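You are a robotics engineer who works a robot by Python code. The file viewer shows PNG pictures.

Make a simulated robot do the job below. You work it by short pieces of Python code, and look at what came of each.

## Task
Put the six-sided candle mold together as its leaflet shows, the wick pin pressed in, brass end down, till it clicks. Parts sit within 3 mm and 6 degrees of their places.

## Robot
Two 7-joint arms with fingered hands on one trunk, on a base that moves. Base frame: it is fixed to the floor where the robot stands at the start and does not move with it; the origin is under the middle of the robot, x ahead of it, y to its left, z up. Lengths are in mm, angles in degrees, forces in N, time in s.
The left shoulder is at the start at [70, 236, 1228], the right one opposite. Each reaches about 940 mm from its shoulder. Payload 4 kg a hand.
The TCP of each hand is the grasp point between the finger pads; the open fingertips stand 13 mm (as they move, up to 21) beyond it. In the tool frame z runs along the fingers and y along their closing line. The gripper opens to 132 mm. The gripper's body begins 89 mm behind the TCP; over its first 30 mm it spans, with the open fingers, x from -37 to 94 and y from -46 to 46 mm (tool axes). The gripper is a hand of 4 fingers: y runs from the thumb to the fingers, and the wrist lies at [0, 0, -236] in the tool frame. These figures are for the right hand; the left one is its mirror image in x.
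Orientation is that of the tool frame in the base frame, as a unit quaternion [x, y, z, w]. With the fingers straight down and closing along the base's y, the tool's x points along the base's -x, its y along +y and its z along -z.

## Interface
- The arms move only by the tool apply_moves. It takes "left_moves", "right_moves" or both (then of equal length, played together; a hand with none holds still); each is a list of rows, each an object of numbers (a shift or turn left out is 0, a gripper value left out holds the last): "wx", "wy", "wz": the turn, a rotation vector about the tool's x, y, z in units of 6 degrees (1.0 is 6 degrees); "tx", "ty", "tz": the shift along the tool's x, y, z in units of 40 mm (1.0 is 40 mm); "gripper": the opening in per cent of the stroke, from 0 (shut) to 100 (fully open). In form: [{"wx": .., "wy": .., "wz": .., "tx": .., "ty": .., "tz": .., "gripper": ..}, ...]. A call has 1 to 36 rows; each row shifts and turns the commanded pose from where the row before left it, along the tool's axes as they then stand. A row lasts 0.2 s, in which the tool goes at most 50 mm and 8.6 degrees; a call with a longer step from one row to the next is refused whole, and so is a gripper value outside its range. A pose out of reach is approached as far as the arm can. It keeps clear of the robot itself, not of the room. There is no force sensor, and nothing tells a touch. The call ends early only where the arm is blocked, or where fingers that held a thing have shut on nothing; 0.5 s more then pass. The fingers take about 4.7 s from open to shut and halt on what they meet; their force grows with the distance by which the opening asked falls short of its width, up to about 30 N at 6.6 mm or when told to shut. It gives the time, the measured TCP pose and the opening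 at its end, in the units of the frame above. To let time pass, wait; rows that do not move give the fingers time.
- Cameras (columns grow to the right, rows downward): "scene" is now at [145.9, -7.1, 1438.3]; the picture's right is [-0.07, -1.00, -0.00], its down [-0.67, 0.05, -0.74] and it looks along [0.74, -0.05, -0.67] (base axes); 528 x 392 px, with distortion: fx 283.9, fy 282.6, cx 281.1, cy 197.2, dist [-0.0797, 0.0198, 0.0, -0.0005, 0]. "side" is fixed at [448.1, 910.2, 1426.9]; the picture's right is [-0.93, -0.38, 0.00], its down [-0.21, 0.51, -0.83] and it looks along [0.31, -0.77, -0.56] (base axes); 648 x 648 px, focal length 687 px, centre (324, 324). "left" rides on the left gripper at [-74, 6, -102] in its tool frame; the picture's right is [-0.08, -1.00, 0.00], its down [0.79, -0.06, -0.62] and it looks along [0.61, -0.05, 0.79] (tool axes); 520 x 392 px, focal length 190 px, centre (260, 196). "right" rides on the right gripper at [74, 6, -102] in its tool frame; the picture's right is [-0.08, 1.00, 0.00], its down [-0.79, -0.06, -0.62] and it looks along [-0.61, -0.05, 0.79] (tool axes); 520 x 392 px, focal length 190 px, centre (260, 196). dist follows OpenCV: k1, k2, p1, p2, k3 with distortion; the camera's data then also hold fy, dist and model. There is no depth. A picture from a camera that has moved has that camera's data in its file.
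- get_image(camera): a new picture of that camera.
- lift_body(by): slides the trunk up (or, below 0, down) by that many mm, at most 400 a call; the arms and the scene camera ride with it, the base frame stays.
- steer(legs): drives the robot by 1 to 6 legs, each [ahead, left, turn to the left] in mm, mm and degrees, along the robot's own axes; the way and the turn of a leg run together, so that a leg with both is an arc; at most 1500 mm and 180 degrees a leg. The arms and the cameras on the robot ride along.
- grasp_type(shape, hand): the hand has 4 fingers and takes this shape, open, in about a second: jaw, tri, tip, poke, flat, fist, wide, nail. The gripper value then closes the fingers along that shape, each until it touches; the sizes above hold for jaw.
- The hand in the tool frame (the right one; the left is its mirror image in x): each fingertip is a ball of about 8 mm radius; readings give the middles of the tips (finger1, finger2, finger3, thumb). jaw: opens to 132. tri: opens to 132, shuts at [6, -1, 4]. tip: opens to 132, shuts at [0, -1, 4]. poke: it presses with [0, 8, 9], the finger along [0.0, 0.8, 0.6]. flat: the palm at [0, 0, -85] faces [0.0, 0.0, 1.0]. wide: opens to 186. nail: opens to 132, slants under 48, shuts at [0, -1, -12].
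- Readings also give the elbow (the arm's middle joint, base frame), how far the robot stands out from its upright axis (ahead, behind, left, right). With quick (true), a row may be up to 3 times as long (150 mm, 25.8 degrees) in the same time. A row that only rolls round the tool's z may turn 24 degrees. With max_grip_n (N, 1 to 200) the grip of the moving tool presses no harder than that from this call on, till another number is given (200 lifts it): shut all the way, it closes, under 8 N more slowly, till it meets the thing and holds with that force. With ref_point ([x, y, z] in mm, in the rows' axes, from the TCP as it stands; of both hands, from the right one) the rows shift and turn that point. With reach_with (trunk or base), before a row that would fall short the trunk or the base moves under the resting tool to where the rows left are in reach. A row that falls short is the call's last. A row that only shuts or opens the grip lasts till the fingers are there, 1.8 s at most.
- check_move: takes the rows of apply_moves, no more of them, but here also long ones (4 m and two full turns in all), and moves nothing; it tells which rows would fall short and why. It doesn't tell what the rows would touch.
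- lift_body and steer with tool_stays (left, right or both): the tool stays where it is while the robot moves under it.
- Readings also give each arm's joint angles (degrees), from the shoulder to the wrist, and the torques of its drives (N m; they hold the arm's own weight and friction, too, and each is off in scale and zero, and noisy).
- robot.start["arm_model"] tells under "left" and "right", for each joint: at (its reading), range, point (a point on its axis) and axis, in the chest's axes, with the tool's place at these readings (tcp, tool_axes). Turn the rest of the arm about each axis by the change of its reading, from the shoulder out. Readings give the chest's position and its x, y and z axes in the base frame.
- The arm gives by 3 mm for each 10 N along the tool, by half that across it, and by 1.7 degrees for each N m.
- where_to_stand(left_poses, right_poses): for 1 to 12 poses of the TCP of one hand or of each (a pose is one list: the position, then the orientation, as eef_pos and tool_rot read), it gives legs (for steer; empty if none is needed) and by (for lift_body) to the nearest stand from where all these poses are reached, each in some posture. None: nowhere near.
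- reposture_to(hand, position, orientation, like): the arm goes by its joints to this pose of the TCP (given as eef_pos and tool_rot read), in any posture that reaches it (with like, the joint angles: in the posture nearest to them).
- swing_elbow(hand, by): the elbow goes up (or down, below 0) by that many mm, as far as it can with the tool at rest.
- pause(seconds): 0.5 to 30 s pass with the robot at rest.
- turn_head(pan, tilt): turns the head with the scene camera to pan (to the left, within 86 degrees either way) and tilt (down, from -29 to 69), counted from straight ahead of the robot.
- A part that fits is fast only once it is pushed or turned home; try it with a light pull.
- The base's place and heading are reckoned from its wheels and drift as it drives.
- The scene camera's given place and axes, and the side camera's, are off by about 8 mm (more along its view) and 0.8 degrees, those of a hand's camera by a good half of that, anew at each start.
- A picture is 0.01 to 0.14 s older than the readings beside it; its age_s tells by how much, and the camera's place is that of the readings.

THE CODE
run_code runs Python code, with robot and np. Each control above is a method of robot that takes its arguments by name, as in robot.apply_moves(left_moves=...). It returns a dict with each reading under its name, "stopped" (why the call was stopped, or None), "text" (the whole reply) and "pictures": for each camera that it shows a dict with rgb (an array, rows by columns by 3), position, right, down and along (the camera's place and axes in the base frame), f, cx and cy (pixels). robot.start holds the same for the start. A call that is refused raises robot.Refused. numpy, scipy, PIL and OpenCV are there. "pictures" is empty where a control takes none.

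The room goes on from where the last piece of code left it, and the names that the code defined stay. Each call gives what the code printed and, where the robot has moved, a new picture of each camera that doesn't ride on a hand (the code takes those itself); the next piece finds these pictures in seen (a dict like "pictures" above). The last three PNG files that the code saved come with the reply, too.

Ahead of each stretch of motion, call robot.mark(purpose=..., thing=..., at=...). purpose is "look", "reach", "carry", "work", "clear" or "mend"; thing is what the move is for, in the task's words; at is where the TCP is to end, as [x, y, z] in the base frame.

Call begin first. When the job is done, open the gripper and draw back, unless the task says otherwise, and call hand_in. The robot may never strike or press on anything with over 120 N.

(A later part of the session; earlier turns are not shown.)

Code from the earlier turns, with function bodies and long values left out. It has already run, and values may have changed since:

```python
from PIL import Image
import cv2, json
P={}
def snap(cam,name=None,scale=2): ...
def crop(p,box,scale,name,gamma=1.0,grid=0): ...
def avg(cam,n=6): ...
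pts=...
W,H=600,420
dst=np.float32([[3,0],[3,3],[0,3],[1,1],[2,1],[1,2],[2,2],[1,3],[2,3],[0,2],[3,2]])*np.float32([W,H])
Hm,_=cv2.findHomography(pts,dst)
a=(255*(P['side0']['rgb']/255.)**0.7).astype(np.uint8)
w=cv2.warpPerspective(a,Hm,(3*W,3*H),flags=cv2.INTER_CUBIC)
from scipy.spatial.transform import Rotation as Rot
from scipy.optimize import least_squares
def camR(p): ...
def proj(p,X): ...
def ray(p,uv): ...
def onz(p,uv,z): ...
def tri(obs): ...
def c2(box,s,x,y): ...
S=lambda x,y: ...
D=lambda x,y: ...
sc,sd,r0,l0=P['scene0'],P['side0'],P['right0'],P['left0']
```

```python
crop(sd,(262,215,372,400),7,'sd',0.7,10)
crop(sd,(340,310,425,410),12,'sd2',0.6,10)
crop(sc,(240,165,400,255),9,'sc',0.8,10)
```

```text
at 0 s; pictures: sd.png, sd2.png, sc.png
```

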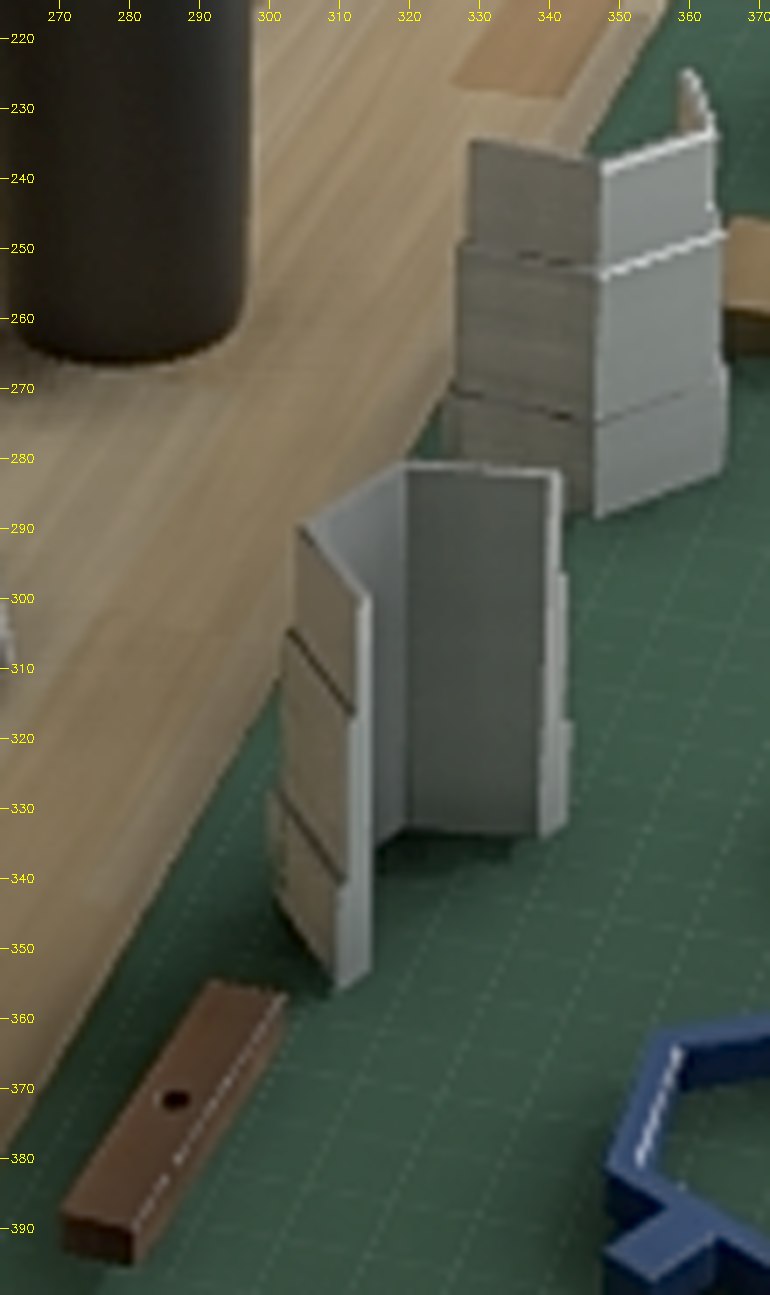

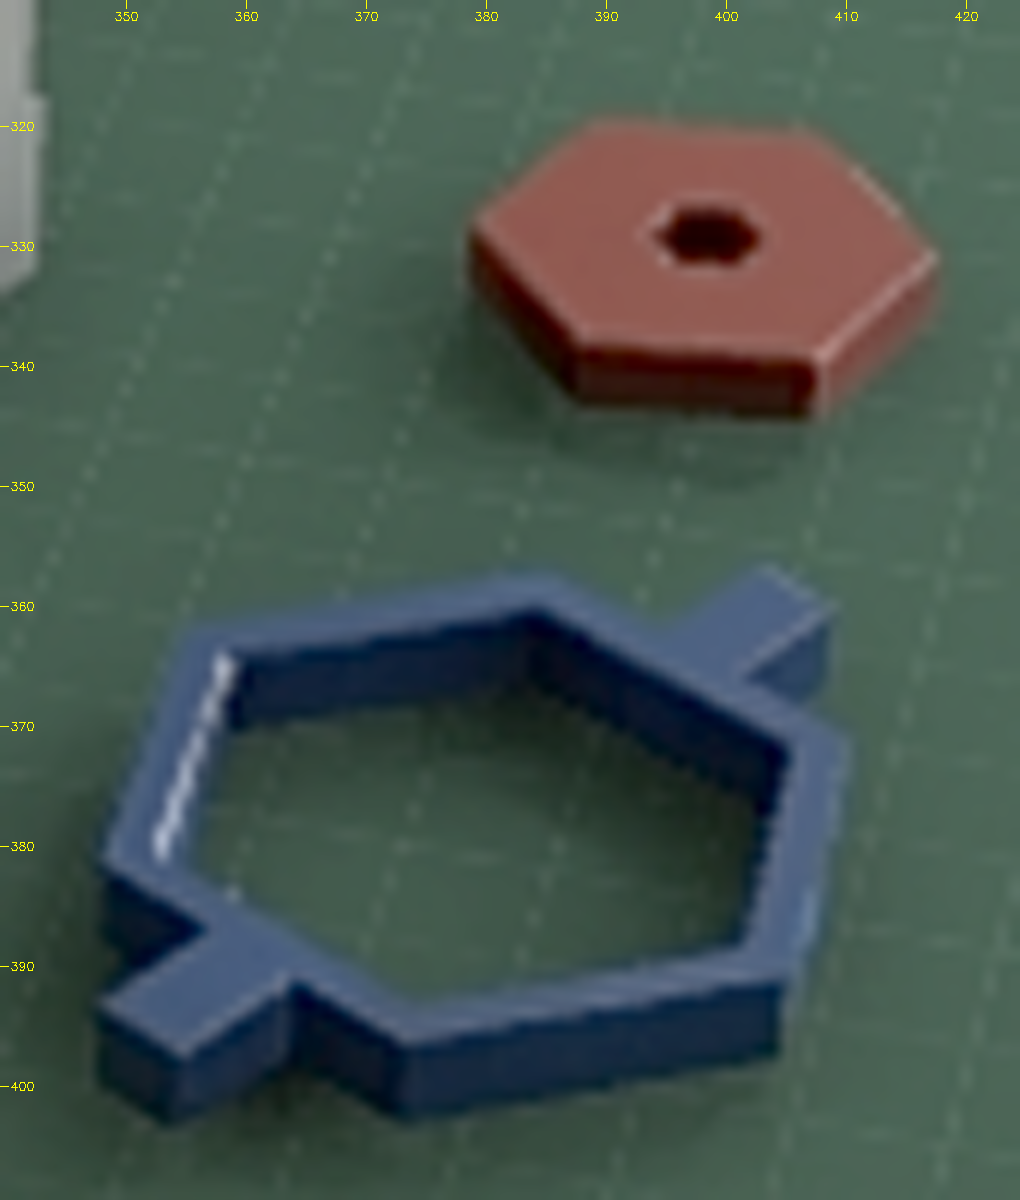

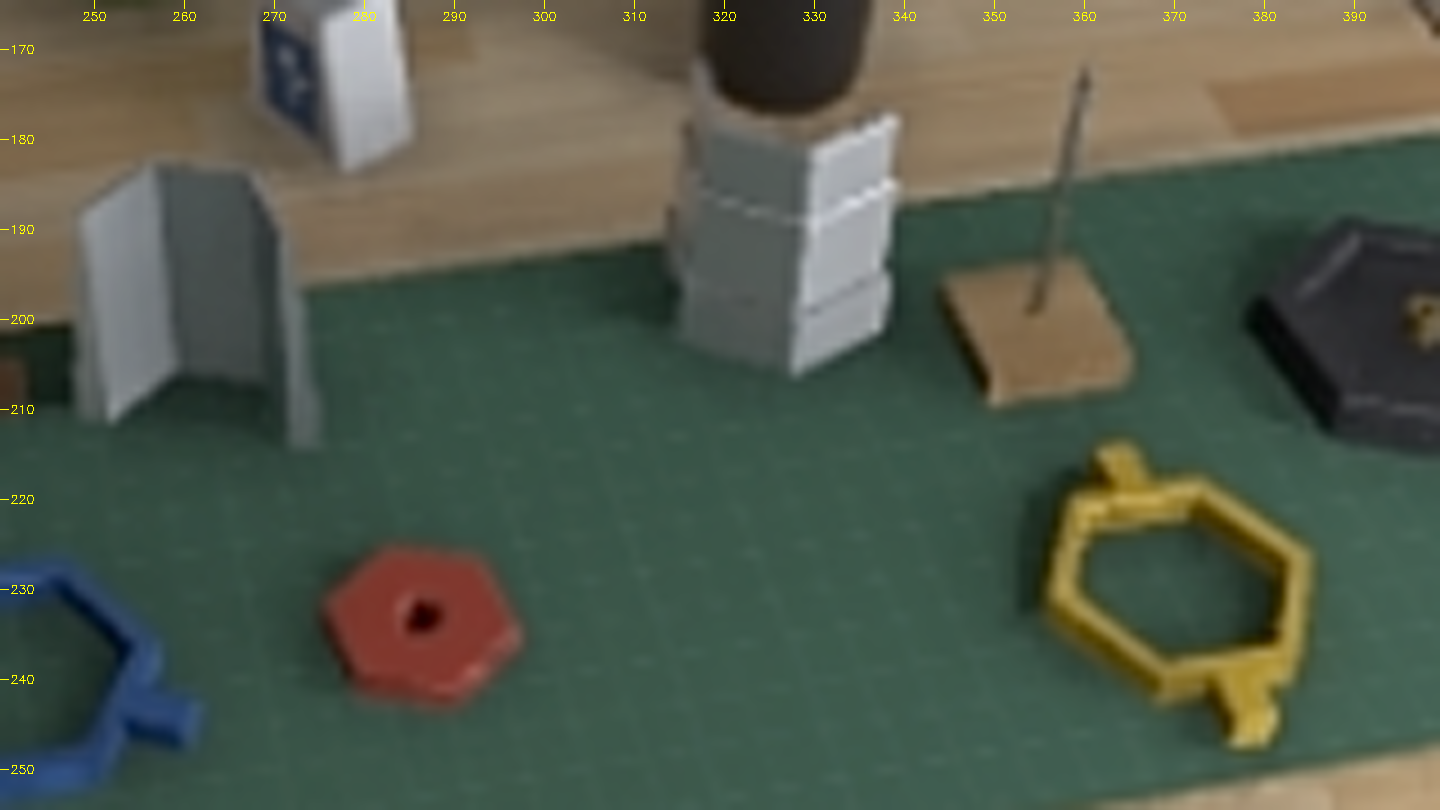

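```python
R7=lambda x,y:c2((175,140),7,x,y); D7=lambda x,y:c2((262,215),7,x,y); D12=lambda x,y:c2((340,310),12,x,y); S9=lambda x,y:c2((240,165),9,x,y); DB=lambda x,y:c2((360,190),12,x,y)
L2=lambda x,y:c2((0,0),2,x,y)
obs={
'mNL':{'sc':S(77,603),'sd':D(1008,1287),'l':L2(509,194)},
'mFR':{'sc':S(1030,98),'sd':D(573,163),'r':R7(315,720)},
'mNR':{'sc':S(1256,394),'r':R7(63,246)},
'mFL':{'sd':D(32,1100)},
'red':{'sc':S9(424,615),'sd':D12(706,235)},
'post':{'sc':S(1020,198),'sd':DB(551,401),'r':R7(386,572)},
'pint':{'sc':S9(1086,66),'sd':DB(239,95),'r':R7(747,803)},
'pinb':{'sc':S9(1036,310),'sd':DB(202,765),'r':R7(720,568)},
'blk1':{'sc':S9(1082,255),'sd':DB(78,675),'r':R7(667,616)},
'blk2':{'sc':S9(1137,358),'sd':DB(398,715),'r':R7(643,520)},
'blk3':{'sc':S9(990,380),'sd':DB(327,865),'r':R7(772,502)},
'B1':{'sc':S9(811,155),'sd':D7(603,166),'r':R7(981,710)},
'B1b':{'sc':S9(795,377),'sd':D7(597,519),'r':R7(928,511)},
'B2':{'sc':S9(899,118),'sd':D7(684,68)},
'A1':{'sc':S9(82,216),'sd':D7(364,598)},
'A2':{'sc':S9(155,164),'sd':D7(300,526)},
'A3':{'sc':S9(252,170),'sd':D7(404,462)},
'A4':{'sc':S9(287,236),'sd':D7(554,472)},
'y1':{'sc':S9(1099,447),'sd':DB(590,843),'r':R7(705,452)},
'y2':{'sc':S9(1050,595),'sd':D(960,472),'r':R7(790,315)},
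'bl1':{'sd':D12(400,1045),'sc':S(143,402)},
'bl2':{'sd':D12(790,975),'sc':S(195,462),'l':L2(606,74)},
'bl3':{'sd':D12(853,742),'sc':S(283,454),'l':L2(688,67)},
}
del obs['B2']
cams0={'sc':sc,'sd':sd,'r':r0,'l':l0}
def adj(p,d):
    q=dict(p); R=Rot.from_rotvec(np.radians(d[3:6])).as_matrix()@camR(p)
    q['position']=p['position']+d[:3]; q['right'],q['down'],q['along']=R.T; return q
st=robot.start
def tipsW(r,h): return Rot.from_quat(r[h+'_tool_rot']).apply(np.array(r[h+'_fingertips']))+np.array(r[h+'_eef_pos'])
for h in ['left','right']:
    print(h,proj(sd,tipsW(st,h)),proj(sc,tipsW(st,h)))
names=list(obs); X0=np.array([tri([(cams0[c],uv) for c,uv in obs[n].items()])[0] if len(obs[n])>1 and n!='mNR' else onz(cams0[list(obs[n])[0]],list(obs[n].values())[0],745)[0] for n in names])
ck=list(cams0)
def res(v):
    cs={c:adj(cams0[c],v[6*i:6*i+6]) for i,c in enumerate(ck)}; X=v[24:].reshape(-1,3); r=[]
    for n,x in zip(names,X):
        for c,uv in obs[n].items(): r+=list((proj(cs[c],x)[0]-uv)/0.5)
    for i,c in enumerate(ck):
        s=1 if c in('sc','sd') else .55
        r+=list(v[6*i:6*i+3]/(6*s))+list(v[6*i+3:6*i+6]/(.6*s))
    r+=list((X[1:4,2]-X[0,2])/.3)
    return np.array(r)
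o=least_squares(res,np.r_[np.zeros(24),X0.ravel()],loss='soft_l1')
print(o.x[:24].reshape(4,6)); 
cs={c:adj(cams0[c],o.x[6*i:6*i+6]) for i,c in enumerate(ck)}
for n,x in zip(names,o.x[24:].reshape(-1,3)): print(n,x,[(c,(proj(cs[c],x)[0]-uv).round(1)) for c,uv in obs[n].items()])
crop(sd,(425,280,505,340),12,'sd',0.6,10)
crop(sd,(560,100,630,150),12,'sd2',0.6,10)
```

```text
left [[445.19 317.33]
 [465.05 321.49]
 [484.32 326.17]
 [489.75 262.32]] [[154.65 223.74]
 [151.69 231.89]
 [148.78 240.38]
 [223.02 227.96]]
right [[611.44 128.81]
 [596.34 127.55]
 [580.69 126.  ]
 [601.75 102.2 ]] [[415.42 232.44]
 [409.96 222.84]
 [404.53 213.22]
 [487.34 217.36]]
[[-7.78  1.6   0.58  0.86  0.51  0.1 ]
 [-2.36  1.02 -4.46 -0.68  0.52  0.3 ]
 [ 2.33  0.6   0.86  0.14 -0.59 -0.31]
 [ 0.2  -1.5   0.08 -0.06  0.   -0.02]]
mNL [555.21 168.87 752.77] [('sc', array([ 0.2, -0.2])), ('sd', array([-0. ,  0.1])), ('l', array([-0. ,  0.1]))]
mFR [ 933.47 -508.35  752.75] [('sc', array([-0.1,  0. ])), ('sd', array([ 0. , -0.2])), ('r', array([ 0., -0.]))]
mNR [ 640.3  -542.77  752.77] [('sc', array([-0.1,  0.1])), ('r', array([-0.1,  0. ]))]
mFL [847.92 204.98 752.77] [('sd', array([-0., -0.]))]
red [695.88 -51.88 764.45] [('sc', array([-0. ,  0.1])), ('sd', array([-0., -0.]))]
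post [ 802.68 -444.19  776.79] [('sc', array([ 0.1, -0.2])), ('sd', array([-0.,  0.])), ('r', array([ 0.1, -0.1]))]
pint [ 820.14 -295.6   891.2 ] [('sc', array([ 0.6, -0.4])), ('sd', array([-0.1,  0. ])), ('r', array([ 0.3, -0.3]))]
pinb [ 820.18 -296.46  769.33] [('sc', array([0.2, 0.5])), ('sd', array([-0.3, -0.4])), ('r', array([ 0.2, -0.3]))]
blk1 [ 851.57 -322.38  767.99] [('sc', array([-0.1,  0.4])), ('sd', array([-0.2, -0.4])), ('r', array([-0. , -0.3]))]
blk2 [ 794.73 -329.48  767.37] [('sc', array([0.3, 0.2])), ('sd', array([0.1, 0.2])), ('r', array([0.2, 1. ]))]
blk3 [ 789.03 -272.75  766.81] [('sc', array([0.6, 0.1])), ('sd', array([0.1, 0.3])), ('r', array([0.3, 0.9]))]
B1 [ 846.03 -197.45  840.38] [('sc', array([-2.8, -1.4])), ('sd', array([0.6, 0.8])), ('r', array([-0.8,  1.3]))]
B1b [ 844.23 -198.67  729.67] [('sc', array([-3.5, -1.9])), ('sd', array([0.7, 0.6])), ('r', array([-1.1,  2.4]))]
A1 [808.54  57.48 856.51] [('sc', array([ 0. , -0.2])), ('sd', array([0. , 0.1]))]
A2 [835.55  32.15 855.31] [('sc', array([ 0. , -0.1])), ('sd', array([0., 0.]))]
A3 [823.91  -1.81 857.64] [('sc', array([-0. ,  0.4])), ('sd', array([-0.1, -0.2]))]
A4 [790.05 -12.68 856.91] [('sc', array([-0. ,  0.2])), ('sd', array([-0. , -0.1]))]
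y1 [ 752.27 -301.57  766.33] [('sc', array([-0.1,  0.1])), ('sd', array([-0.2, -0.3])), ('r', array([-0. , -0.5]))]
y2 [ 685.11 -266.35  766.34] [('sc', array([0.1, 0.1])), ('sd', array([-0.3, -0.3])), ('r', array([ 0.1, -0.5]))]
bl1 [676.15 140.56 766.45] [('sd', array([-0.2, -0.2])), ('sc', array([-0.1,  1.4]))]
bl2 [634.62 108.65 766.74] [('sd', array([0.2, 0.1])), ('sc', array([-0.6,  0. ])), ('l', array([ 0.2, -0.1]))]
bl3 [642.19  55.16 763.91] [('sd', array([0. , 0.1])), ('sc', array([ 0.4, -1. ])), ('l', array([-0.1,  0.1]))]
at 0 s; pictures: sd.png, sd2.png
```

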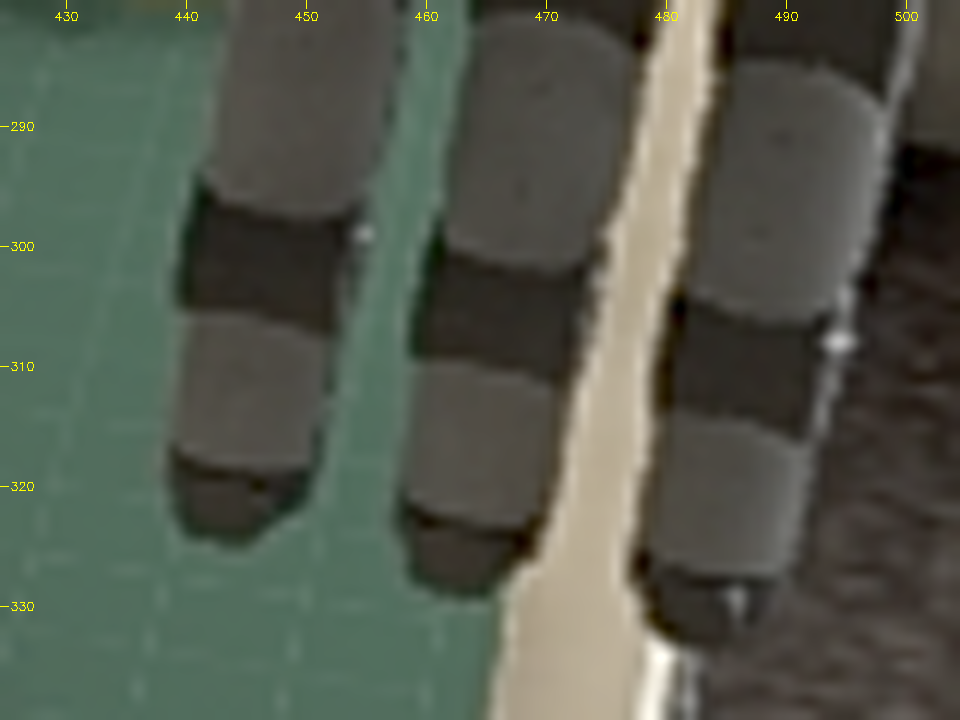

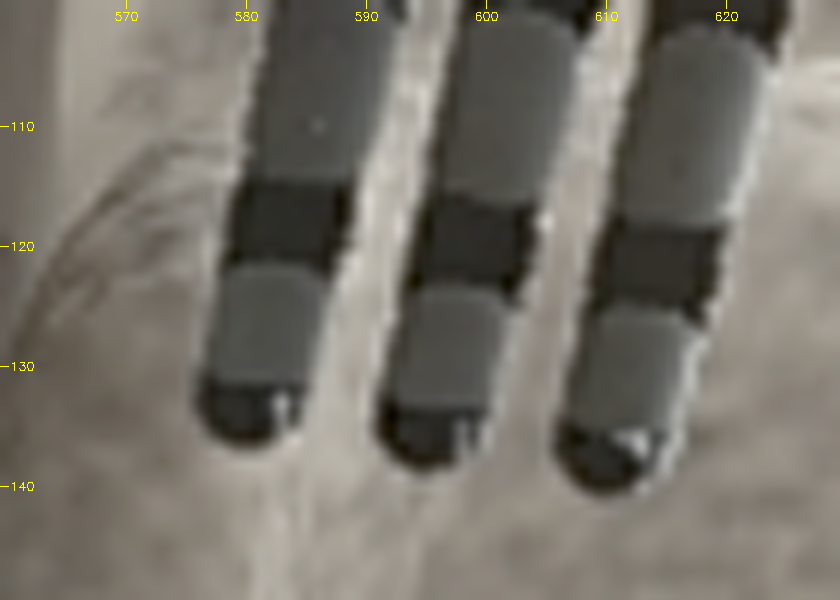

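```python
obs['B1']['sd']=D7(715,131); obs['B1b']['sd']=D7(725,470)
obs['B0']={'sd':D7(603,166),'sc':S9(703,125)}
obs['B2']={'sc':S9(899,118),'sd':D7(686,70),'r':R7(889,745)}
obs['Bm']={'sd':D7(472,141),'r':R7(1042,788)}
names=list(obs); X0=np.array([tri([(cs[c],uv) for c,uv in obs[n].items()])[0] if len(obs[n])>1 and n!='mNR' else onz(cs[list(obs[n])[0]],list(obs[n].values())[0],752)[0] for n in names])
FT=np.r_[tipsW(st,'left')[:3],tipsW(st,'right')[:3]]; FU=np.array([(444.3,318.5),(463.5,322.6),(483.3,327),(610.6,135.5),(595.6,133.6),(580.7,131.8)])
def res2(v):
    return np.r_[res(v),((proj(adj(sd,v[6:12]),FT)-FU)/1.5).ravel()]
o=least_squares(res2,np.r_[np.zeros(24),X0.ravel()],loss='soft_l1')
print(o.x[:24].reshape(4,6)); 
cs={c:adj(cams0[c],o.x[6*i:6*i+6]) for i,c in enumerate(ck)}
XP=dict(zip(names,o.x[24:].reshape(-1,3)))
for n,x in XP.items(): print(n,x,[(c,(proj(cs[c],x)[0]-uv).round(1)) for c,uv in obs[n].items()])
print(proj(cs['sd'],FT)-FU)
zm=XP['mNL'][2]
def hexfit(Q):
    Q=np.array(Q)[:,:2]; c=Q.mean(0); z=(Q-c)@[1,1j]; 
    return c, np.abs(z).mean()*np.cos(np.pi/6), (np.degrees(np.angle((z**6).sum())/6)+30)%60
print('red',hexfit(onz(cs['sd'],[D12(*u) for u in [(598,118),(815,128),(938,258),(820,360),(577,345),(468,228)]],zm+11)))
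print('blue o',hexfit(onz(cs['sd'],[D12(*u) for u in [(188,625),(545,570),(853,742),(790,975),(400,1045),(100,865)]],zm+13)))
print('blue i',hexfit(onz(cs['sd'],[D12(*u) for u in [(232,658),(535,607),(792,748),(745,945),(410,1003),(165,858)]],zm+13)))
print('blue tabs',onz(cs['sd'],[D12(*u) for u in [(98,1005),(178,1055),(770,565),(833,607)]],zm+13))
print('yel o',hexfit(onz(cs['r'],[R7(*u) for u in [(580,245),(708,225),(792,315),(742,405),(620,423),(538,350)]],zm+13)))
print('yel tabs',onz(cs['r'],[R7(*u) for u in [(613,182),(655,178),(705,452),(670,458)]],zm+13))
print('base o',hexfit(onz(cs['sd'],[DB(*u) for u in [(430,292),(745,318),(880,460),(688,565),(352,535),(245,410)]],zm+20)))
print('base o',hexfit(onz(cs['r'],[R7(*u) for u in [(333,467),(478,487),(520,580),(438,650),(308,632),(255,545)]],zm+20)))
print('bar',onz(cs['sd'],[D7(*u) for u in [(210,980),(287,995),(135,1230),(58,1213)]],zm+11))
print('thermos',onz(cs['sd'],[(279,258)],zm-6),tri([(cs['sd'],(277,160)),(cs['sc'],(331.5,122))]))
print('bell',onz(cs['sd'],[(245,308)],zm-6))
```

```text
[[-5.31  1.55  1.26  0.9   0.72  0.09]
 [ 0.66  5.9  -4.25 -0.69  0.63  0.22]
 [ 1.72  0.33  1.57  0.09 -0.43 -0.13]
 [ 1.2  -0.7  -0.55 -0.01 -0.06 -0.04]]
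mNL [556.26 169.99 749.88] [('sc', array([ 0.1, -0.1])), ('sd', array([0. , 0.1])), ('l', array([-0.,  0.]))]
mFR [ 934.52 -508.52  749.88] [('sc', array([-0.1, -0.1])), ('sd', array([ 0., -0.])), ('r', array([-0.1, -0.1]))]
mNR [ 641.05 -543.93  749.88] [('sc', array([0. , 0.1])), ('r', array([0. , 0.1]))]
mFL [850.01 206.63 749.88] [('sd', array([ 0., -0.]))]
red [697.27 -51.75 761.37] [('sc', array([-0.,  0.])), ('sd', array([-0., -0.]))]
post [ 803.47 -444.26  774.35] [('sc', array([ 0. , -0.3])), ('sd', array([0. , 0.1])), ('r', array([ 0. , -0.1]))]
pint [ 821.31 -294.9   889.15] [('sc', array([ 0.4, -0.5])), ('sd', array([-0. ,  0.1])), ('r', array([ 0.2, -0.2]))]
pinb [ 821.08 -296.03  766.76] [('sc', array([0. , 0.5])), ('sd', array([-0.2, -0.3])), ('r', array([ 0.1, -0.2]))]
blk1 [ 852.53 -321.95  765.38] [('sc', array([-0.3,  0.3])), ('sd', array([-0.1, -0.3])), ('r', array([-0.1, -0.1]))]
blk2 [ 795.62 -329.17  764.9 ] [('sc', array([0.2, 0.1])), ('sd', array([0.1, 0.2])), ('r', array([0.1, 1.1]))]
blk3 [ 789.95 -272.14  764.35] [('sc', array([ 0.4, -0. ])), ('sd', array([0.1, 0.4])), ('r', array([0.2, 1.1]))]
B1 [ 818.57 -199.87  854.69] [('sc', array([0.2, 0.1])), ('sd', array([-0.1, -0. ])), ('r', array([ 0.1, -0. ]))]
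B1b [ 810.66 -201.52  750.69] [('sc', array([-0.3,  0.1])), ('sd', array([0.1, 0. ])), ('r', array([-0.2,  0.2]))]
A1 [810.82  57.78 853.44] [('sc', array([ 0. , -0.3])), ('sd', array([0.1, 0.1]))]
A2 [837.88  32.36 852.21] [('sc', array([ 0. , -0.2])), ('sd', array([0.1, 0.1]))]
A3 [826.14  -1.67 854.65] [('sc', array([-0. ,  0.3])), ('sd', array([-0.1, -0.1]))]
A4 [792.1  -12.57 853.96] [('sc', array([-0. ,  0.1])), ('sd', array([-0., -0.]))]
y1 [ 753.04 -301.24  763.82] [('sc', array([-0.3,  0.1])), ('sd', array([-0.1, -0.3])), ('r', array([-0.1, -0.3]))]
y2 [ 685.68 -266.    763.91] [('sc', array([-0.1,  0.1])), ('sd', array([-0.2, -0.2])), ('r', array([-0. , -0.2]))]
bl1 [677.84 141.28 763.15] [('sd', array([-0.2, -0.2])), ('sc', array([-0.1,  1.4]))]
bl2 [636.08 109.26 763.54] [('sd', array([0.2, 0.1])), ('sc', array([-0.6,  0.1])), ('l', array([ 0.2, -0.1]))]
bl3 [643.68  55.36 760.59] [('sd', array([-0. ,  0.1])), ('sc', array([ 0.5, -1. ])), ('l', array([-0.2,  0.1]))]
B0 [ 836.89 -163.61  856.78] [('sd', array([0., 0.])), ('sc', array([ 0. , -0.1]))]
B2 [ 839.33 -235.15  853.42] [('sc', array([-0.2, -0.2])), ('sd', array([ 0.1, -0. ])), ('r', array([-0.1, -0.1]))]
Bm [ 876.14 -168.93  853.59] [('sd', array([0.1, 0.2])), ('r', array([-0. ,  0.3]))]
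[[-0.4  -0.07]
 [ 0.14  0.2 ]
 [-0.53  0.69]
 [ 0.31 -0.65]
 [ 0.33 -0.22]
 [-0.28 -0.17]]
red (array([697.65, -51.49]), np.float64(29.557006158331706), np.float64(46.85061408870642))
blue o (array([684.52,  89.47]), np.float64(45.093823134697416), np.float64(7.95408664886812))
blue i (array([684.37,  89.64]), np.float64(37.73055270784584), np.float64(8.57997830030779))
blue tabs [[715.15 149.01 762.88]
 [702.46 154.25 762.88]
 [664.67  24.42 762.88]
 [654.04  30.26 762.88]]
yel o (array([ 690.5 , -315.36]), np.float64(43.70035235813515), np.float64(5.994321499980387))
yel tabs [[ 622.93 -330.33  762.88]
 [ 622.54 -315.11  762.88]
 [ 755.23 -300.85  762.88]
 [ 757.38 -315.74  762.88]]
base o (array([ 801.85, -443.35]), np.float64(52.61094479129967), np.float64(41.525929255324144))
base o (array([ 803.19, -443.49]), np.float64(52.498850052761625), np.float64(43.08368058237319))
bar [[835.68  89.88 760.88]
 [816.79  88.11 760.88]
 [812.02 180.53 760.88]
 [829.97 181.9  760.88]]
thermos [[1013.26 -233.64  743.88]] (array([1013.35, -233.72,  958.2 ]), [array([-0.3, -0.9]), array([-0.1,  0.5])])
bell [[985.88 -30.29 743.88]]
at 0 s; pictures: none, as the robot has not moved
```

```python
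def Rpsi(psi,tx=0,ty=0):
    return Rot.from_euler('z',psi,degrees=True)*Rot.from_quat([0,1,0,0])*Rot.from_euler('xy',[tx,ty],degrees=True)
AM=st['arm_model']
def fk(h,q):
    m=AM[h]; R=np.eye(3); t=np.zeros(3); pts=[]
    for i in range(7):
        p=np.array(m['point'][i]); a=np.array(m['axis'][i]); a=a/np.linalg.norm(a)
        pts.append(R@p+t)
        Ri=Rot.from_rotvec(a*np.radians(q[i]-m['at'][i])).as_matrix()
        t=t+R@(p-Ri@p); R=R@Ri
    return R@np.array(m['tcp'])+t, R@np.array(m['tool_axes']).T, np.array(pts)
def ik(h,pos,R,q0,chest):
    rg=np.array(AM[h]['range']); mid=rg.mean(1); hw=(rg[:,1]-rg[:,0])/2
    def f(q):
        p,Rm,_=fk(h,q)
        return np.r_[p+chest-pos,200*Rot.from_matrix(Rm@R.as_matrix().T).as_rotvec(),0.5*((q-mid)/hw)**2,0.005*(q-q0)]
    o=least_squares(f,np.clip(q0,rg[:,0]+1,rg[:,1]-1),bounds=(rg[:,0],rg[:,1]))
    return o.x,np.linalg.norm(o.fun[:6]),fk(h,o.x)[2][3]+chest
poses=[('red',(697,-52,763),17),('redP',(803,-444,785),12),('pin',(821,-296,870),12),('pinP',(803,-444,900),12),('B',(830,-186,845),61),('BP',(773,-434,900),72),('A',(832,14,845),-105),('AP',(833,-454,990),-108),
('blue',(684,89,763),-82),('blue',(684,89,763),38),('blueP',(803,-444,930),-48),('yel',(690,-315,763),-24),('yelP',(803,-444,930),-48),('bar',(823,135,763),-87),('barP',(803,-444,920),-18)]
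for chest in [(234,60,1228),(224,20,1150)]:
    print(chest); q=np.array(AM['right']['at'])
    for n,p,psi in poses:
        qq,e,el=ik('right',np.array(p),Rpsi(psi),q,np.array(chest)); print(n,psi,qq.round(0),round(e,1),el.round(0))
print(robot.where_to_stand(right_poses=[list(p)+list(Rpsi(psi).as_quat()) for n,p,psi in poses[:8]+poses[9:11]+poses[13:]]))
print('left cabinet floor corner',onz(l0,[L2(155,295),L2(0,392)],0),'robot base',onz(l0,[L2(530,262),L2(612,265)],100), 'table edge',onz(l0,[L2(100,240),L2(900,205)],744))
print('cabinet foot',onz(cs['sc'],[(305,357),(440,328),(220,375)],0),'chair leg',onz(cs['sc'],[(473,343)],0))
# finger joints in the right tool frame
Rt=Rot.from_quat(st['right_tool_rot']); pt=np.array(st['right_eef_pos'])
def intool(p,uv,x,Rt,pt):
    d=Rt.inv().apply(ray(p,uv)); c=Rt.inv().apply(p['position']-pt); return c+d*((x-c[0])/d[:,0])[:,None]
print(intool(r0,[L2(792,277),L2(830,352)],32,Rt,pt),intool(r0,[L2(260,390),L2(246,467)],9.5,Rt,pt))
```

```text
(234, 60, 1228)
red 17 [-66. 147.  32. 120. -28.  -3.  58.] 87.8 [ 585. -350. 1328.]
redP 12 [-66. 147.  -2.  79. -12.  28.  41.] 18.8 [ 578. -365. 1319.]
pin 12 [-63. 147.  28.  85. -45.  26.  38.] 0.0 [ 579. -353. 1340.]
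pinP 12 [-57. 139.  15.  77. -44.  35.  22.] 0.0 [ 539. -397. 1350.]
B 61 [-66. 147.  37.  94. -43.  15.  -1.] 32.3 [ 585. -348. 1330.]
BP 72 [-51. 137.  11.  86. -42.  31. -35.] 0.0 [ 520. -407. 1368.]
A -105 [-66. 147.  45. 107. -33.   7. 172.] 120.2 [ 586. -345. 1333.]
AP -108 [-55. 142.  22.  64. -60.  43. 129.] 0.0 [ 545. -381. 1366.]
blue -82 [-66. 147.  39. 125. -23.  -4. 162.] 165.6 [ 585. -348. 1330.]
blue 38 [-66. 147.  39. 125. -23.  -4.  42.] 165.6 [ 585. -348. 1330.]
blueP -48 [-54. 137.  19.  76. -51.  35.  78.] 0.0 [ 529. -403. 1359.]
yel -24 [-66. 138.  18. 105. -33.   5.  78.] 0.0 [ 552. -402. 1309.]
yelP -48 [-54. 137.  19.  76. -51.  35.  78.] 0.0 [ 529. -403. 1359.]
bar -87 [-66. 147.  41. 115. -20.  -0. 163.] 225.0 [ 585. -347. 1331.]
barP -18 [-55. 138.  17.  77. -48.  35.  50.] 0.0 [ 533. -400. 1358.]
(224, 20, 1150)
red 17 [-66. 147.  47. 120. -40.   2.  64.] 71.9 [ 576. -385. 1256.]
redP 12 [-63. 141.  20.  78. -42.  31.  27.] 0.0 [ 549. -425. 1253.]
pin 12 [-59. 147.  39.  85. -60.  28.  36.] 0.0 [ 561. -387. 1286.]
pinP 12 [-48. 143.  17.  80. -50.  39.  23.] 0.0 [ 519. -418. 1317.]
B 61 [-66. 147.  53.  92. -59.  18.  -2.] 27.7 [ 576. -383. 1258.]
BP 72 [-43. 141.  14.  89. -49.  35. -33.] 0.0 [ 497. -428. 1333.]
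A -105 [-66. 147.  57. 105. -42.  11. 172.] 120.7 [ 576. -382. 1260.]
AP -108 [-50. 147.  25.  62. -70.  47. 126.] 0.0 [ 536. -393. 1321.]
blue -82 [-66. 147.  50. 125. -30.  -1. 168.] 153.8 [ 576. -384. 1257.]
blue 38 [-66. 147.  50. 125. -30.  -1.  48.] 153.7 [ 576. -384. 1257.]
blueP -48 [-46. 142.  20.  79. -57.  40.  80.] 0.0 [ 513. -420. 1324.]
yel -24 [-58. 135.  27. 112. -46.   8.  81.] 0.0 [ 523. -448. 1264.]
yelP -48 [-46. 142.  20.  79. -57.  40.  80.] 0.0 [ 513. -420. 1324.]
bar -87 [-66. 147.  50. 114. -25.   2. 166.] 215.4 [ 576. -384. 1257.]
barP -18 [-47. 143.  18.  79. -54.  40.  51.] 0.0 [ 515. -418. 1323.]
{'stopped': None, 'text': 'legs: [[225.0, 0.0, 0.0], [0.0, 0.0, 30.0]]\nby: 0.0', 'legs': [[225.0, 0.0, 0.0], [0.0, 0.0, 30.0]], 'by': 0.0, 'pictures': {}}
left cabinet floor corner [[  51.86 1240.91    0.  ]
 [-385.18 2002.45    0.  ]] robot base [[ 275.2   113.04  100.  ]
 [ 283.91 -103.54  100.  ]] table edge [[ 488.41  532.92  744.  ]
 [ 570.5  -159.76  744.  ]]
cabinet foot [[ 562.   -127.32    0.  ]
 [ 633.57 -824.53    0.  ]
 [ 511.02  266.09    0.  ]] chair leg [[ 544.63 -955.62    0.  ]]
[[ 32.    73.85  -6.86]
 [ 32.    61.92 -41.12]] [[  9.5  -76.66  -9.95]
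 [  9.5  -62.64 -41.16]]
at 0 s; pictures: scene, side
```

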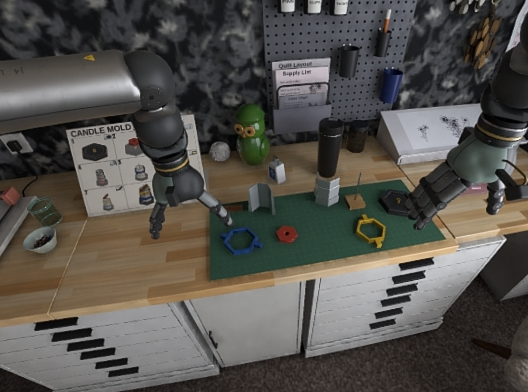

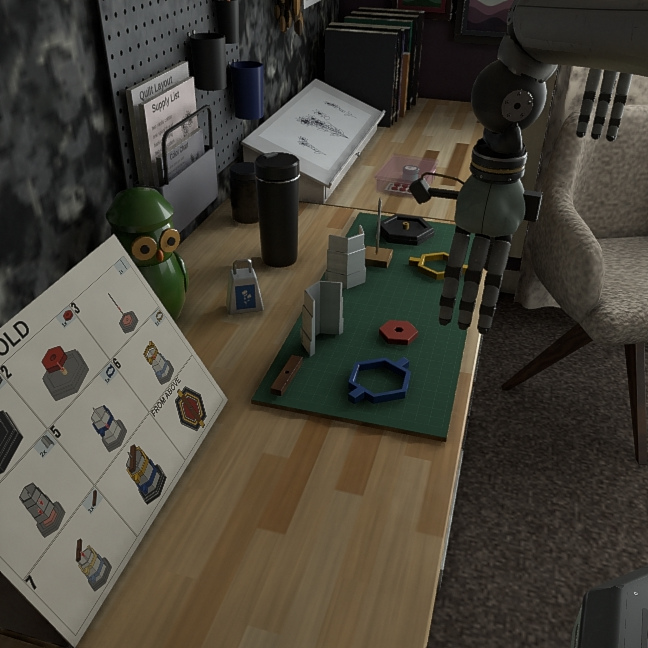

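```python
def fkb(h,Q):
    m=AM[h]; n=len(Q); R=np.tile(np.eye(3),(n,1,1)); t=np.zeros((n,3)); pts=[];ax=[]
    for i in range(7):
        p=np.array(m['point'][i]); a=np.array(m['axis'][i]); a=a/np.linalg.norm(a)
        pts.append(R@p+t); ax.append(R@a)
        K=np.array([[0,-a[2],a[1]],[a[2],0,-a[0]],[-a[1],a[0],0]]); th=np.radians(Q[:,i]-m['at'][i])[:,None,None]
        Ri=np.eye(3)+np.sin(th)*K+(1-np.cos(th))*(K@K)
        t=t+np.einsum('nij,nj->ni',R,p-Ri@p); R=R@Ri
    u,s,vt=np.linalg.svd(np.array(m['tool_axes']).T)
    return R@np.array(m['tcp'])+t, R@(u@vt), np.stack(pts,1),np.stack(ax,1)
def ikb(h,Pp,RR,Q,it=120):
    rg=np.array(AM[h]['range']); Q=Q.copy().astype(float)
    for k in range(it):
        p,R,pts,ax=fkb(h,Q)
        e=np.c_[(Pp-p)/300,Rot.from_matrix(RR@R.transpose(0,2,1)).as_rotvec()]
        J=np.concatenate([np.cross(ax,p[:,None]-pts)/300,ax],2).transpose(0,2,1)
        Ji=J.transpose(0,2,1)@np.linalg.inv(J@J.transpose(0,2,1)+1e-3*np.eye(6))
        g=(np.exp(-(Q-rg[:,0])/10)-np.exp(-(rg[:,1]-Q)/10))*0.25*(k<it-8)
        dq=np.einsum('nij,nj->ni',Ji,e)+g-np.einsum('nij,nj->ni',Ji@J,g)
        dq*=np.minimum(1,0.15/np.abs(dq).max(1).clip(1e-9))[:,None]
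        Q=np.clip(Q+np.degrees(dq),rg[:,0],rg[:,1])
    mg=np.minimum(Q-rg[:,0],rg[:,1]-Q)[:,:6].min(1); er=np.linalg.norm(e,axis=1)*300
    return Q,np.where(er>1,-er,mg),pts[:,3]
def local(stand,poses):
    x,y,hd,z=stand; Rz=Rot.from_euler('z',hd,degrees=True)
    return np.array([Rz.inv().apply(np.array(p)-[x,y,z])-[4,0,0] for n,p,psi in poses]),np.array([(Rz.inv()*Rpsi(psi)).as_matrix() for n,p,psi in poses])
ps=[('red',(697,-52,763),17),('redP',(803,-444,775),12),('hi',(833,-454,990),0),('A',(832,14,845),0),('Ah',(800,0,990),0),('blue',(684,89,760),0),('yel',(690,-315,760),0),('bar',(823,135,760),0)]
stands=[(205-0.12*y,y,hd,z) for y in(-100,0,100,200) for hd in(0,15,25,35,45) for z in(1028,1128,1228,1308)]
import time
for q0 in [AM['right']['at'],[114,30,-110,97,-60,19,0]]:
    t=time.time()
    L=[local(s,ps) for s in stands]
    Q,m,_=ikb('right',np.concatenate([l[0] for l in L]),np.concatenate([l[1] for l in L]),np.tile(q0,(len(ps)*len(stands),1)))
    m=m.reshape(len(stands),-1); Q=Q.reshape(len(stands),-1,7)
    for i in np.argsort(-m.min(1))[:8]: print(stands[i],m[i].round(0))
    print(Q[np.argmax(m.min(1))].round(0),time.time()-t)
```

```text
(181.0, 200, 35, 1128) [17. 43. 30. 25. 14. 12. 24. 14.]
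(193.0, 100, 45, 1128) [ 8. 29. 18. 26. 14.  9. 15. 16.]
(181.0, 200, 45, 1128) [15. 29. 26. 26. 12.  8. 18. 30.]
(205.0, 0, 45, 1128) [ 7. 24. 10. 22. 14. 11. 16.  6.]
(193.0, 100, 35, 1128) [12. 35. 18. 20. 13. 13. 23.  5.]
(181.0, 200, 35, 1028) [13. 35. 10. 17.  5.  8. 15. 18.]
(193.0, 100, 35, 1028) [ 7. 25. 12. 15.  4. 11. 14.  9.]
(181.0, 200, 25, 1128) [21. 19. 23. 17. 12. 14. 32.  3.]
[[ 12. 115. -45. 127. -50.   2.  43.]
 [ -8. 102. -60.  45. -38.  52.  -2.]
 [-18. 117. -66.  35. -23.  80.  23.]
 [-22. 122.  -3. 105. -56.  22.  63.]
 [ -0. 133.  -9. 109. -66.  37.  59.]
 [-36. 118.   8. 132. -53.  -2.  87.]
 [ 33. 123. -87.  99. -39.  20.  21.]
 [-52. 130.  20. 103. -47.  15.  79.]] 0.30649781227111816
(217.0, -100, 35, 1308) [26. 40. 30. 23. 18. 26. 29. 24.]
(217.0, -100, 35, 1228) [22. 25. 21. 20. 16. 24. 19. 22.]
(205.0, 0, 35, 1308) [28. 42. 31. 22. 13. 26. 36. 26.]
(217.0, -100, 45, 1308) [28. 37. 23. 22. 13. 26. 27. 26.]
(205.0, 0, 35, 1228) [20. 29. 22. 18. 10. 23. 26. 23.]
(217.0, -100, 45, 1228) [20. 35. 16. 17.  9. 23. 16. 23.]
(205.0, 0, 15, 1308) [26. 29.  7. 23. 21. 25. 31.  9.]
(193.0, 100, 15, 1308) [27. 31.  7. 23. 18. 26. 34. 24.]
[[  75.   44. -114.  104.  -58.  -19.   74.]
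 [  58.   91. -104.   90.  -44.    0.   22.]
 [  10.  117.  -44.  102.  -53.   20.   41.]
 [  90.   35. -119.   82.  -61.    4.   83.]
 [ 113.   39. -126.  101.  -66.   14.   94.]
 [  78.   21. -116.   85.  -58.   -9.  100.]
 [  53.   86. -103.  115.  -43.  -21.   55.]
 [  75.    9. -117.   43.  -60.   10.   76.]] 0.28708720207214355
at 0 s; pictures: none, as the robot has not moved
```

```python
ps=[('red',(697,-52,763),17),('redP',(803,-444,775),12),('hi',(833,-454,940),0),('A',(832,14,845),0),('Ah',(740,-100,920),0),('blue',(684,89,760),0),('yel',(690,-315,760),0),('bar',(823,135,760),0),('B',(830,-186,870),0)]
stands=[(190-0.12*y,y,hd,z) for y in(-100,-50,0,50,100) for hd in(20,25,30,35,40,45) for z in(1228,1278,1328,1378)]
L=[local(s,ps) for s in stands]
Q,m,el=ikb('right',np.concatenate([l[0] for l in L]),np.concatenate([l[1] for l in L]),np.tile([75,60,-110,97,-60,0,50],(len(ps)*len(stands),1)),200)
m=m.reshape(len(stands),-1); Q=Q.reshape(len(stands),-1,7); el=el.reshape(len(stands),-1,3)
for i in np.argsort(-m.min(1))[:12]: print(stands[i],m[i].round(0))
for s in [(190,0,35,1228),(190,0,35,1328)]:
    i=stands.index(s); print(s,m[i].round(0)); print(np.c_[Q[i],el[i]].round(0))
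print(robot.check_move(right_moves=[dict(tx=0,ty=0,tz=8)])['text'])
```

```text
(178.0, 100, 45, 1378) [42. 29. 40. 30. 29. 38. 49. 34. 39.]
(184.0, 50, 45, 1378) [41. 49. 42. 29. 26. 35. 49. 33. 35.]
(178.0, 100, 40, 1378) [44. 33. 37. 28. 25. 35. 49. 33. 32.]
(178.0, 100, 45, 1328) [34. 45. 41. 23. 24. 32. 46. 30. 32.]
(178.0, 100, 40, 1328) [36. 47. 38. 23. 22. 30. 47. 29. 24.]
(184.0, 50, 45, 1328) [33. 48. 36. 23. 22. 30. 45. 29. 28.]
(190.0, 0, 45, 1378) [41. 50. 39. 28. 21. 32. 47. 32. 32.]
(184.0, 50, 40, 1378) [41. 50. 36. 28. 20. 33. 50. 32. 30.]
(196.0, -50, 35, 1378) [32. 50. 24. 26. 20. 29. 45. 28. 26.]
(202.0, -100, 40, 1378) [32. 50. 31. 26. 20. 29. 41. 24. 26.]
(178.0, 100, 25, 1378) [35. 24. 20. 27. 20. 30. 49. 29. 26.]
(178.0, 100, 35, 1378) [40. 31. 23. 28. 20. 33. 50. 31. 28.]
(190, 0, 35, 1228) [20. 31. 27. 18.  3. 23. 28. 23.  6.]
[[  86.   65. -117.  118.  -64.  -15.   68.  236. -539.  -24.]
 [  47.  100.  -86.   81.  -53.   12.    9.   47. -583.   21.]
 [   4.  120.  -49.   85.  -48.   33.   28.   74. -548.  154.]
 [ 103.   51. -124.   94.  -66.    7.   77.  303. -488.   40.]
 [ 127.   75. -132.  124.  -81.    4.   80.  166. -565.   50.]
 [  90.   39. -120.  107.  -61.   -9.  101.  351. -434.  -16.]
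 [  48.  105.  -91.  116.  -47.   -8.   43.   22. -579.   39.]
 [  88.   30. -119.   74.  -61.    7.   80.  379. -386.  -22.]
 [ 112.   82. -124.  101.  -78.    1.   54.  143. -575.   14.]]
(190, 0, 35, 1328) [30. 46. 30. 24. 14. 27. 41. 27. 20.]
[[  65.   60. -107.  104.  -54.  -21.   57.  242. -522.  -91.]
 [  43.   88.  -97.   70.  -38.   14.   12.   94. -581.  -34.]
 [  14.  105.  -54.   79.  -54.   21.   22.   68. -578.   66.]
 [  86.   49. -117.   85.  -60.    0.   72.  315. -477.  -30.]
 [  99.   75. -120.  118.  -70.   -7.   76.  184. -563.    5.]
 [  72.   37. -113.   93.  -57.  -16.   90.  344. -421.  -99.]
 [  39.   92.  -97.  103.  -33.  -10.   41.   76. -583.  -17.]
 [  74.   25. -113.   57.  -57.    3.   71.  377. -356. -102.]
 [  85.   78. -111.   94.  -64.   -3.   51.  166. -569.  -19.]]
every row is in reach
right fingertips at the last pose, as now bent (base frame): [[431.0, -251.0, 759.0], [454.0, -251.0, 759.0], [477.0, -251.0, 759.0], [454.0, -400.0, 760.0]]
at 0 s; pictures: scene, side
```

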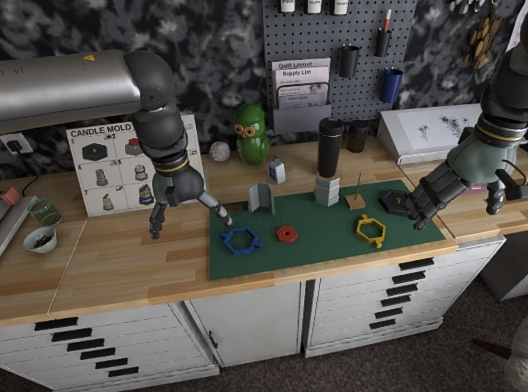

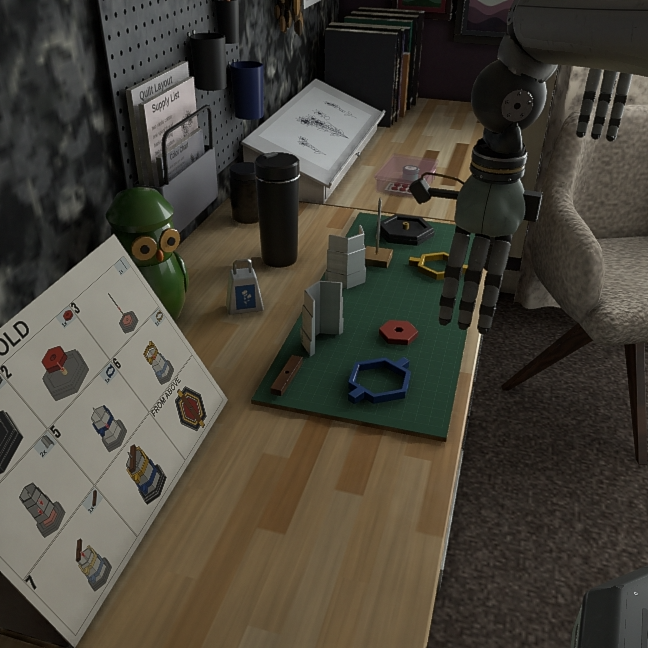

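```python
LAST={}
def show(r,full=False):
    global LAST
    if 'right_eef_pos' in r: LAST=r
    print('stopped:',r['stopped'],'t',r.get('time_s'))
    if full: print(r['text']); return
    R=Rot.from_quat(r['right_tool_rot']); e=(R*Rot.from_quat([0,1,0,0]).inv()).as_euler('zyx',degrees=True)
    print(' pos',r['right_eef_pos'],'psi,ry,rx',e,'gap',r['right_finger_gap'],'\n q',r['right_joint angles'],'tq',r['right_joint torques'],'\n tips',r['right_fingertips'],'chest',r['chest position'])
robot.mark(purpose='reach',thing='red floor plate of the candle mold',at=[697,-52,763])
r=robot.steer(legs=[[189,-36,40]]); show(r)
if not r['stopped']:
    r=robot.lift_body(by=130,tool_stays='both'); show(r)
    r=robot.turn_head(pan=-62,tilt=52); show(r,True)
```

```text
stopped: None t 2.7
 pos [744.5, 76.8, 1082.8] psi,ry,rx [40.39  0.25  0.03] gap 131.9 
 q [-21.5, 137.7, 27.2, 117.9, -63.8, 36.1, 57.2] tq [13.23, 5.35, 6.11, -3.56, -0.16, 0.14, -0.06] 
 tips [[23.0, 74.0, 3.7], [0.5, 74.1, 4.4], [-23.2, 74.4, 4.7], [-0.8, -75.3, 3.9]] chest [189.9, 32.1, 1226.7]
stopped: None t 5.3
 pos [744.8, 75.9, 1082.9] psi,ry,rx [40.39  0.19  0.18] gap 131.9 
 q [-37.4, 135.0, 24.7, 120.8, -53.7, 18.6, 61.2] tq [15.05, 4.96, 6.33, -1.67, -0.09, 0.17, -0.17] 
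 tips [[23.0, 74.0, 3.7], [0.5, 74.1, 4.4], [-23.2, 74.4, 4.7], [-0.8, -75.3, 3.9]] chest [190.7, 31.5, 1356.6]
stopped: None t 7.0
time_s: 7.0
left_eef_pos: [496.5, 505.6, 993.7]
left_tool_rot: [-0.345, 0.939, 0.001, -0.001]
left_finger_gap: 131.6
left_shape: jaw
left_fingertips: [[-23.0, 74.0, 5.8], [0.4, 74.3, 5.6], [22.8, 74.7, 6.2], [-0.1, -76.0, 3.7]]
left_joint angles: [101.4, 28.6, -116.0, 95.3, -68.7, 8.0, -114.0]
left_joint torques: [20.09, -1.03, 9.39, -1.07, -0.07, 0.03, -0.15]
left_elbow: [235.2, 566.7, 1404.0]
right_eef_pos: [744.8, 75.9, 1083.2]
right_tool_rot: [-0.345, 0.938, 0.002, -0.001]
right_finger_gap: 131.9
right_shape: jaw
right_fingertips: [[23.0, 74.0, 3.7], [0.5, 74.1, 4.4], [-23.2, 74.4, 4.7], [-0.8, -75.3, 3.9]]
right_joint angles: [-37.3, 135.0, 24.7, 120.8, -53.7, 18.7, 61.2]
right_joint torques: [14.42, 5.45, 6.26, -2.37, 0.02, 0.07, -0.07]
right_elbow: [682.7, -169.1, 1544.3]
trunk travel left (down, up): [-837.0, 103.0]
robot x, y, heading: [186.7, 29.9, 40.4]
stands out: [647.0, 288.0, 456.0, 557.0]
chest position: [190.7, 31.4, 1356.7]
chest axes: [[0.7612, 0.6485, -0.0037], [-0.6485, 0.7612, 0.0006], [0.0032, 0.0019, 1.0]]
head pan, tilt: [-61.9, 52.1]
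at 7 s; pictures: scene, side
```

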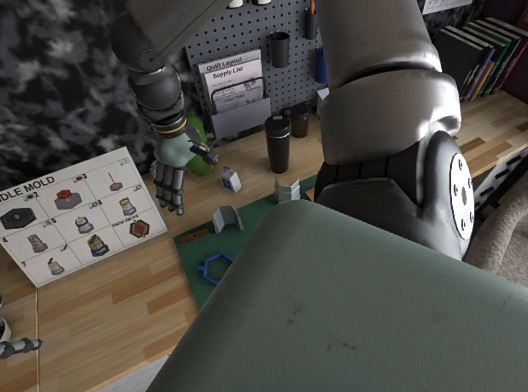

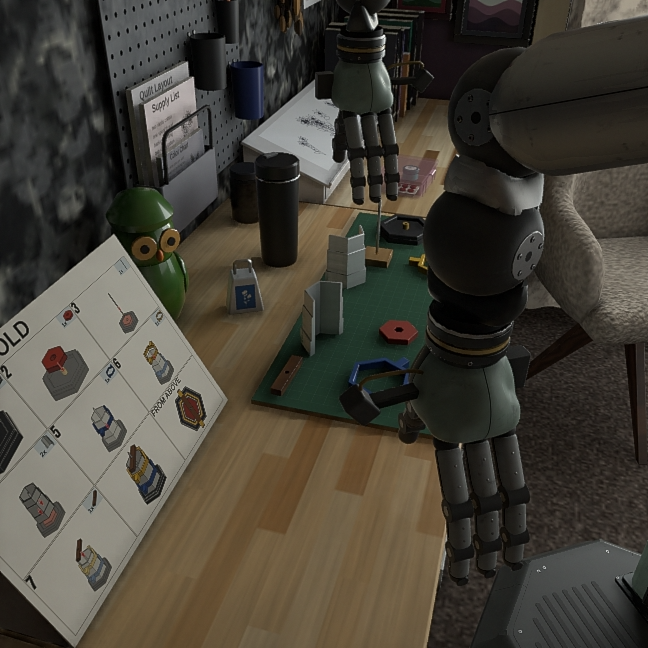

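```python
from scipy.spatial.transform import Slerp
def cur(h='right'): return np.array(LAST[h+'_eef_pos'],float),Rot.from_quat(LAST[h+'_tool_rot'])
def rows_of(poses,p0,R0,grips=None):
    rows=[]
    for i,(p,R) in enumerate(poses):
        t=R0.inv().apply(np.array(p,float)-p0)/40; w=np.degrees((R0.inv()*R).as_rotvec())/6
        d=dict(zip(['tx','ty','tz','wx','wy','wz'],map(float,np.r_[t,w])))
        if grips is not None and grips[i] is not None: d['gripper']=float(grips[i])
        rows.append(d); p0,R0=np.array(p,float),R
    return rows
def chk(poses,h='right'):
    p0,R0=cur(h); print(robot.check_move(**{h+'_moves':rows_of([(p,Rpsi(a) if np.isscalar(a) else a) for p,a in poses],p0,R0)})['text'])
def plan(wps,h='right',step=35,astep=7,blend=25,ease=True,start=None):
    p0,R0=start or cur(h)
    Ps=np.array([p0]+[np.array(p,float) for p,a in wps]); Rs=Rot.concatenate([R0]+[Rpsi(a) if np.isscalar(a) else a for p,a in wps])
    cost=[max(np.linalg.norm(Ps[i+1]-Ps[i])/step,np.degrees((Rs[i].inv()*Rs[i+1]).magnitude())/astep,1e-3) for i in range(len(wps))]
    s=np.r_[0,np.cumsum(cost)]; T=s[-1]; sl=Slerp(s,Rs)
    n=int(np.ceil(T+(1.6 if ease and T>1 else 0)))
    w=np.ones(n)
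    if ease and n>=3:
        w[0]=.5; w[-1]=.3
        if n>=5: w[-2]=.7; w[1]=.9
    u=np.minimum(np.cumsum(w)/w.sum()*T,T)
    def pos(x):
        p=np.array([np.interp(x,s,Ps[:,k]) for k in range(3)])
        for i in range(1,len(s)-1):
            b=min(blend/step,cost[i-1]/2,cost[i]/2)
            if b>0 and abs(x-s[i])<b:
                dv=(Ps[i+1]-Ps[i])/cost[i]-(Ps[i]-Ps[i-1])/cost[i-1]; p=p+dv*(b-abs(x-s[i]))**2/(4*b)
        return p
    return [(pos(x),sl(x)) for x in u]
def go(wps,grip=None,left=None,extra={},**kw):
    ps=plan(wps,**kw); p0,R0=cur()
    rows=rows_of(ps,p0,R0,[grip]*len(ps)); a=dict(right_moves=rows)
    if left is not None:
        pl,Rl=cur('left'); u=np.linspace(0,1,len(ps)+1)[1:]; u=u*u*(3-2*u)
        a['left_moves']=rows_of([(pl+np.array(left)*x,Rl) for x in u],pl,Rl)
    r=robot.apply_moves(**a,**extra); show(r); return r
def grip(pct,n=1,**kw):
    r=robot.apply_moves(right_moves=[dict(gripper=float(pct))]*n,**kw); show(r); return r
def take(name,cams=('right','side'),n=6):
    for c in cams:
        rs=[robot.get_image(camera=c) for i in range(n if c=='right' else 3)]
        p=dict(rs[-1]['pictures'][c]); p['rgb']=np.mean([q['pictures'][c]['rgb'].astype(float) for q in rs],0).round().astype(np.uint8)
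        rd=rs[-1] if 'right_eef_pos' in rs[-1] else LAST
        p['rd']={k:v for k,v in rd.items() if k not in('pictures','text')}; p['cam']=c; P[c+name]=p
take('1',('right','side','scene'))
print(P['right1']['rd'].keys())
crop(P['right1'],(0,0,520,392),2.5,'r',0.75)
chk([((697,-52,880),17),((697,-52,763),17),((697,-52,830),17),((680,-400,830),12),((803,-444,830),12),((803,-444,780),12),((803,-444,930),12),((821,-296,930),12),((821,-296,860),12),((830,-186,900),61),((830,-186,850),61),((803,-444,1000),30),((832,14,1000),-45),((832,14,850),-45),((684,89,762),38),((823,135,762),93)])
```

```text
dict_keys(['stopped', 'time_s', 'left_eef_pos', 'left_tool_rot', 'left_finger_gap', 'left_shape', 'left_fingertips', 'left_joint angles', 'left_joint torques', 'left_elbow', 'right_eef_pos', 'right_tool_rot', 'right_finger_gap', 'right_shape', 'right_fingertips', 'right_joint angles', 'right_joint torques', 'right_elbow', 'trunk travel left (down, up)', 'robot x, y, heading', 'stands out', 'chest position', 'chest axes', 'head pan, tilt'])
right hand would fall short: row 2, 3, 14, 15, 16 (row 2: joint 1 at its end (1 is at the shoulder); short by 84.0 mm and 0.0 degrees; another posture of the arm reaches the last pose; with reach_with the robot looks for a place from which the rows are in reach)
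right fingertips at the last pose, as now bent (base frame): [[749.0, 107.0, 757.0], [748.0, 130.0, 757.0], [747.0, 153.0, 757.0], [897.0, 138.0, 759.0]]
at 7 s; pictures: scene, side, r.png
```

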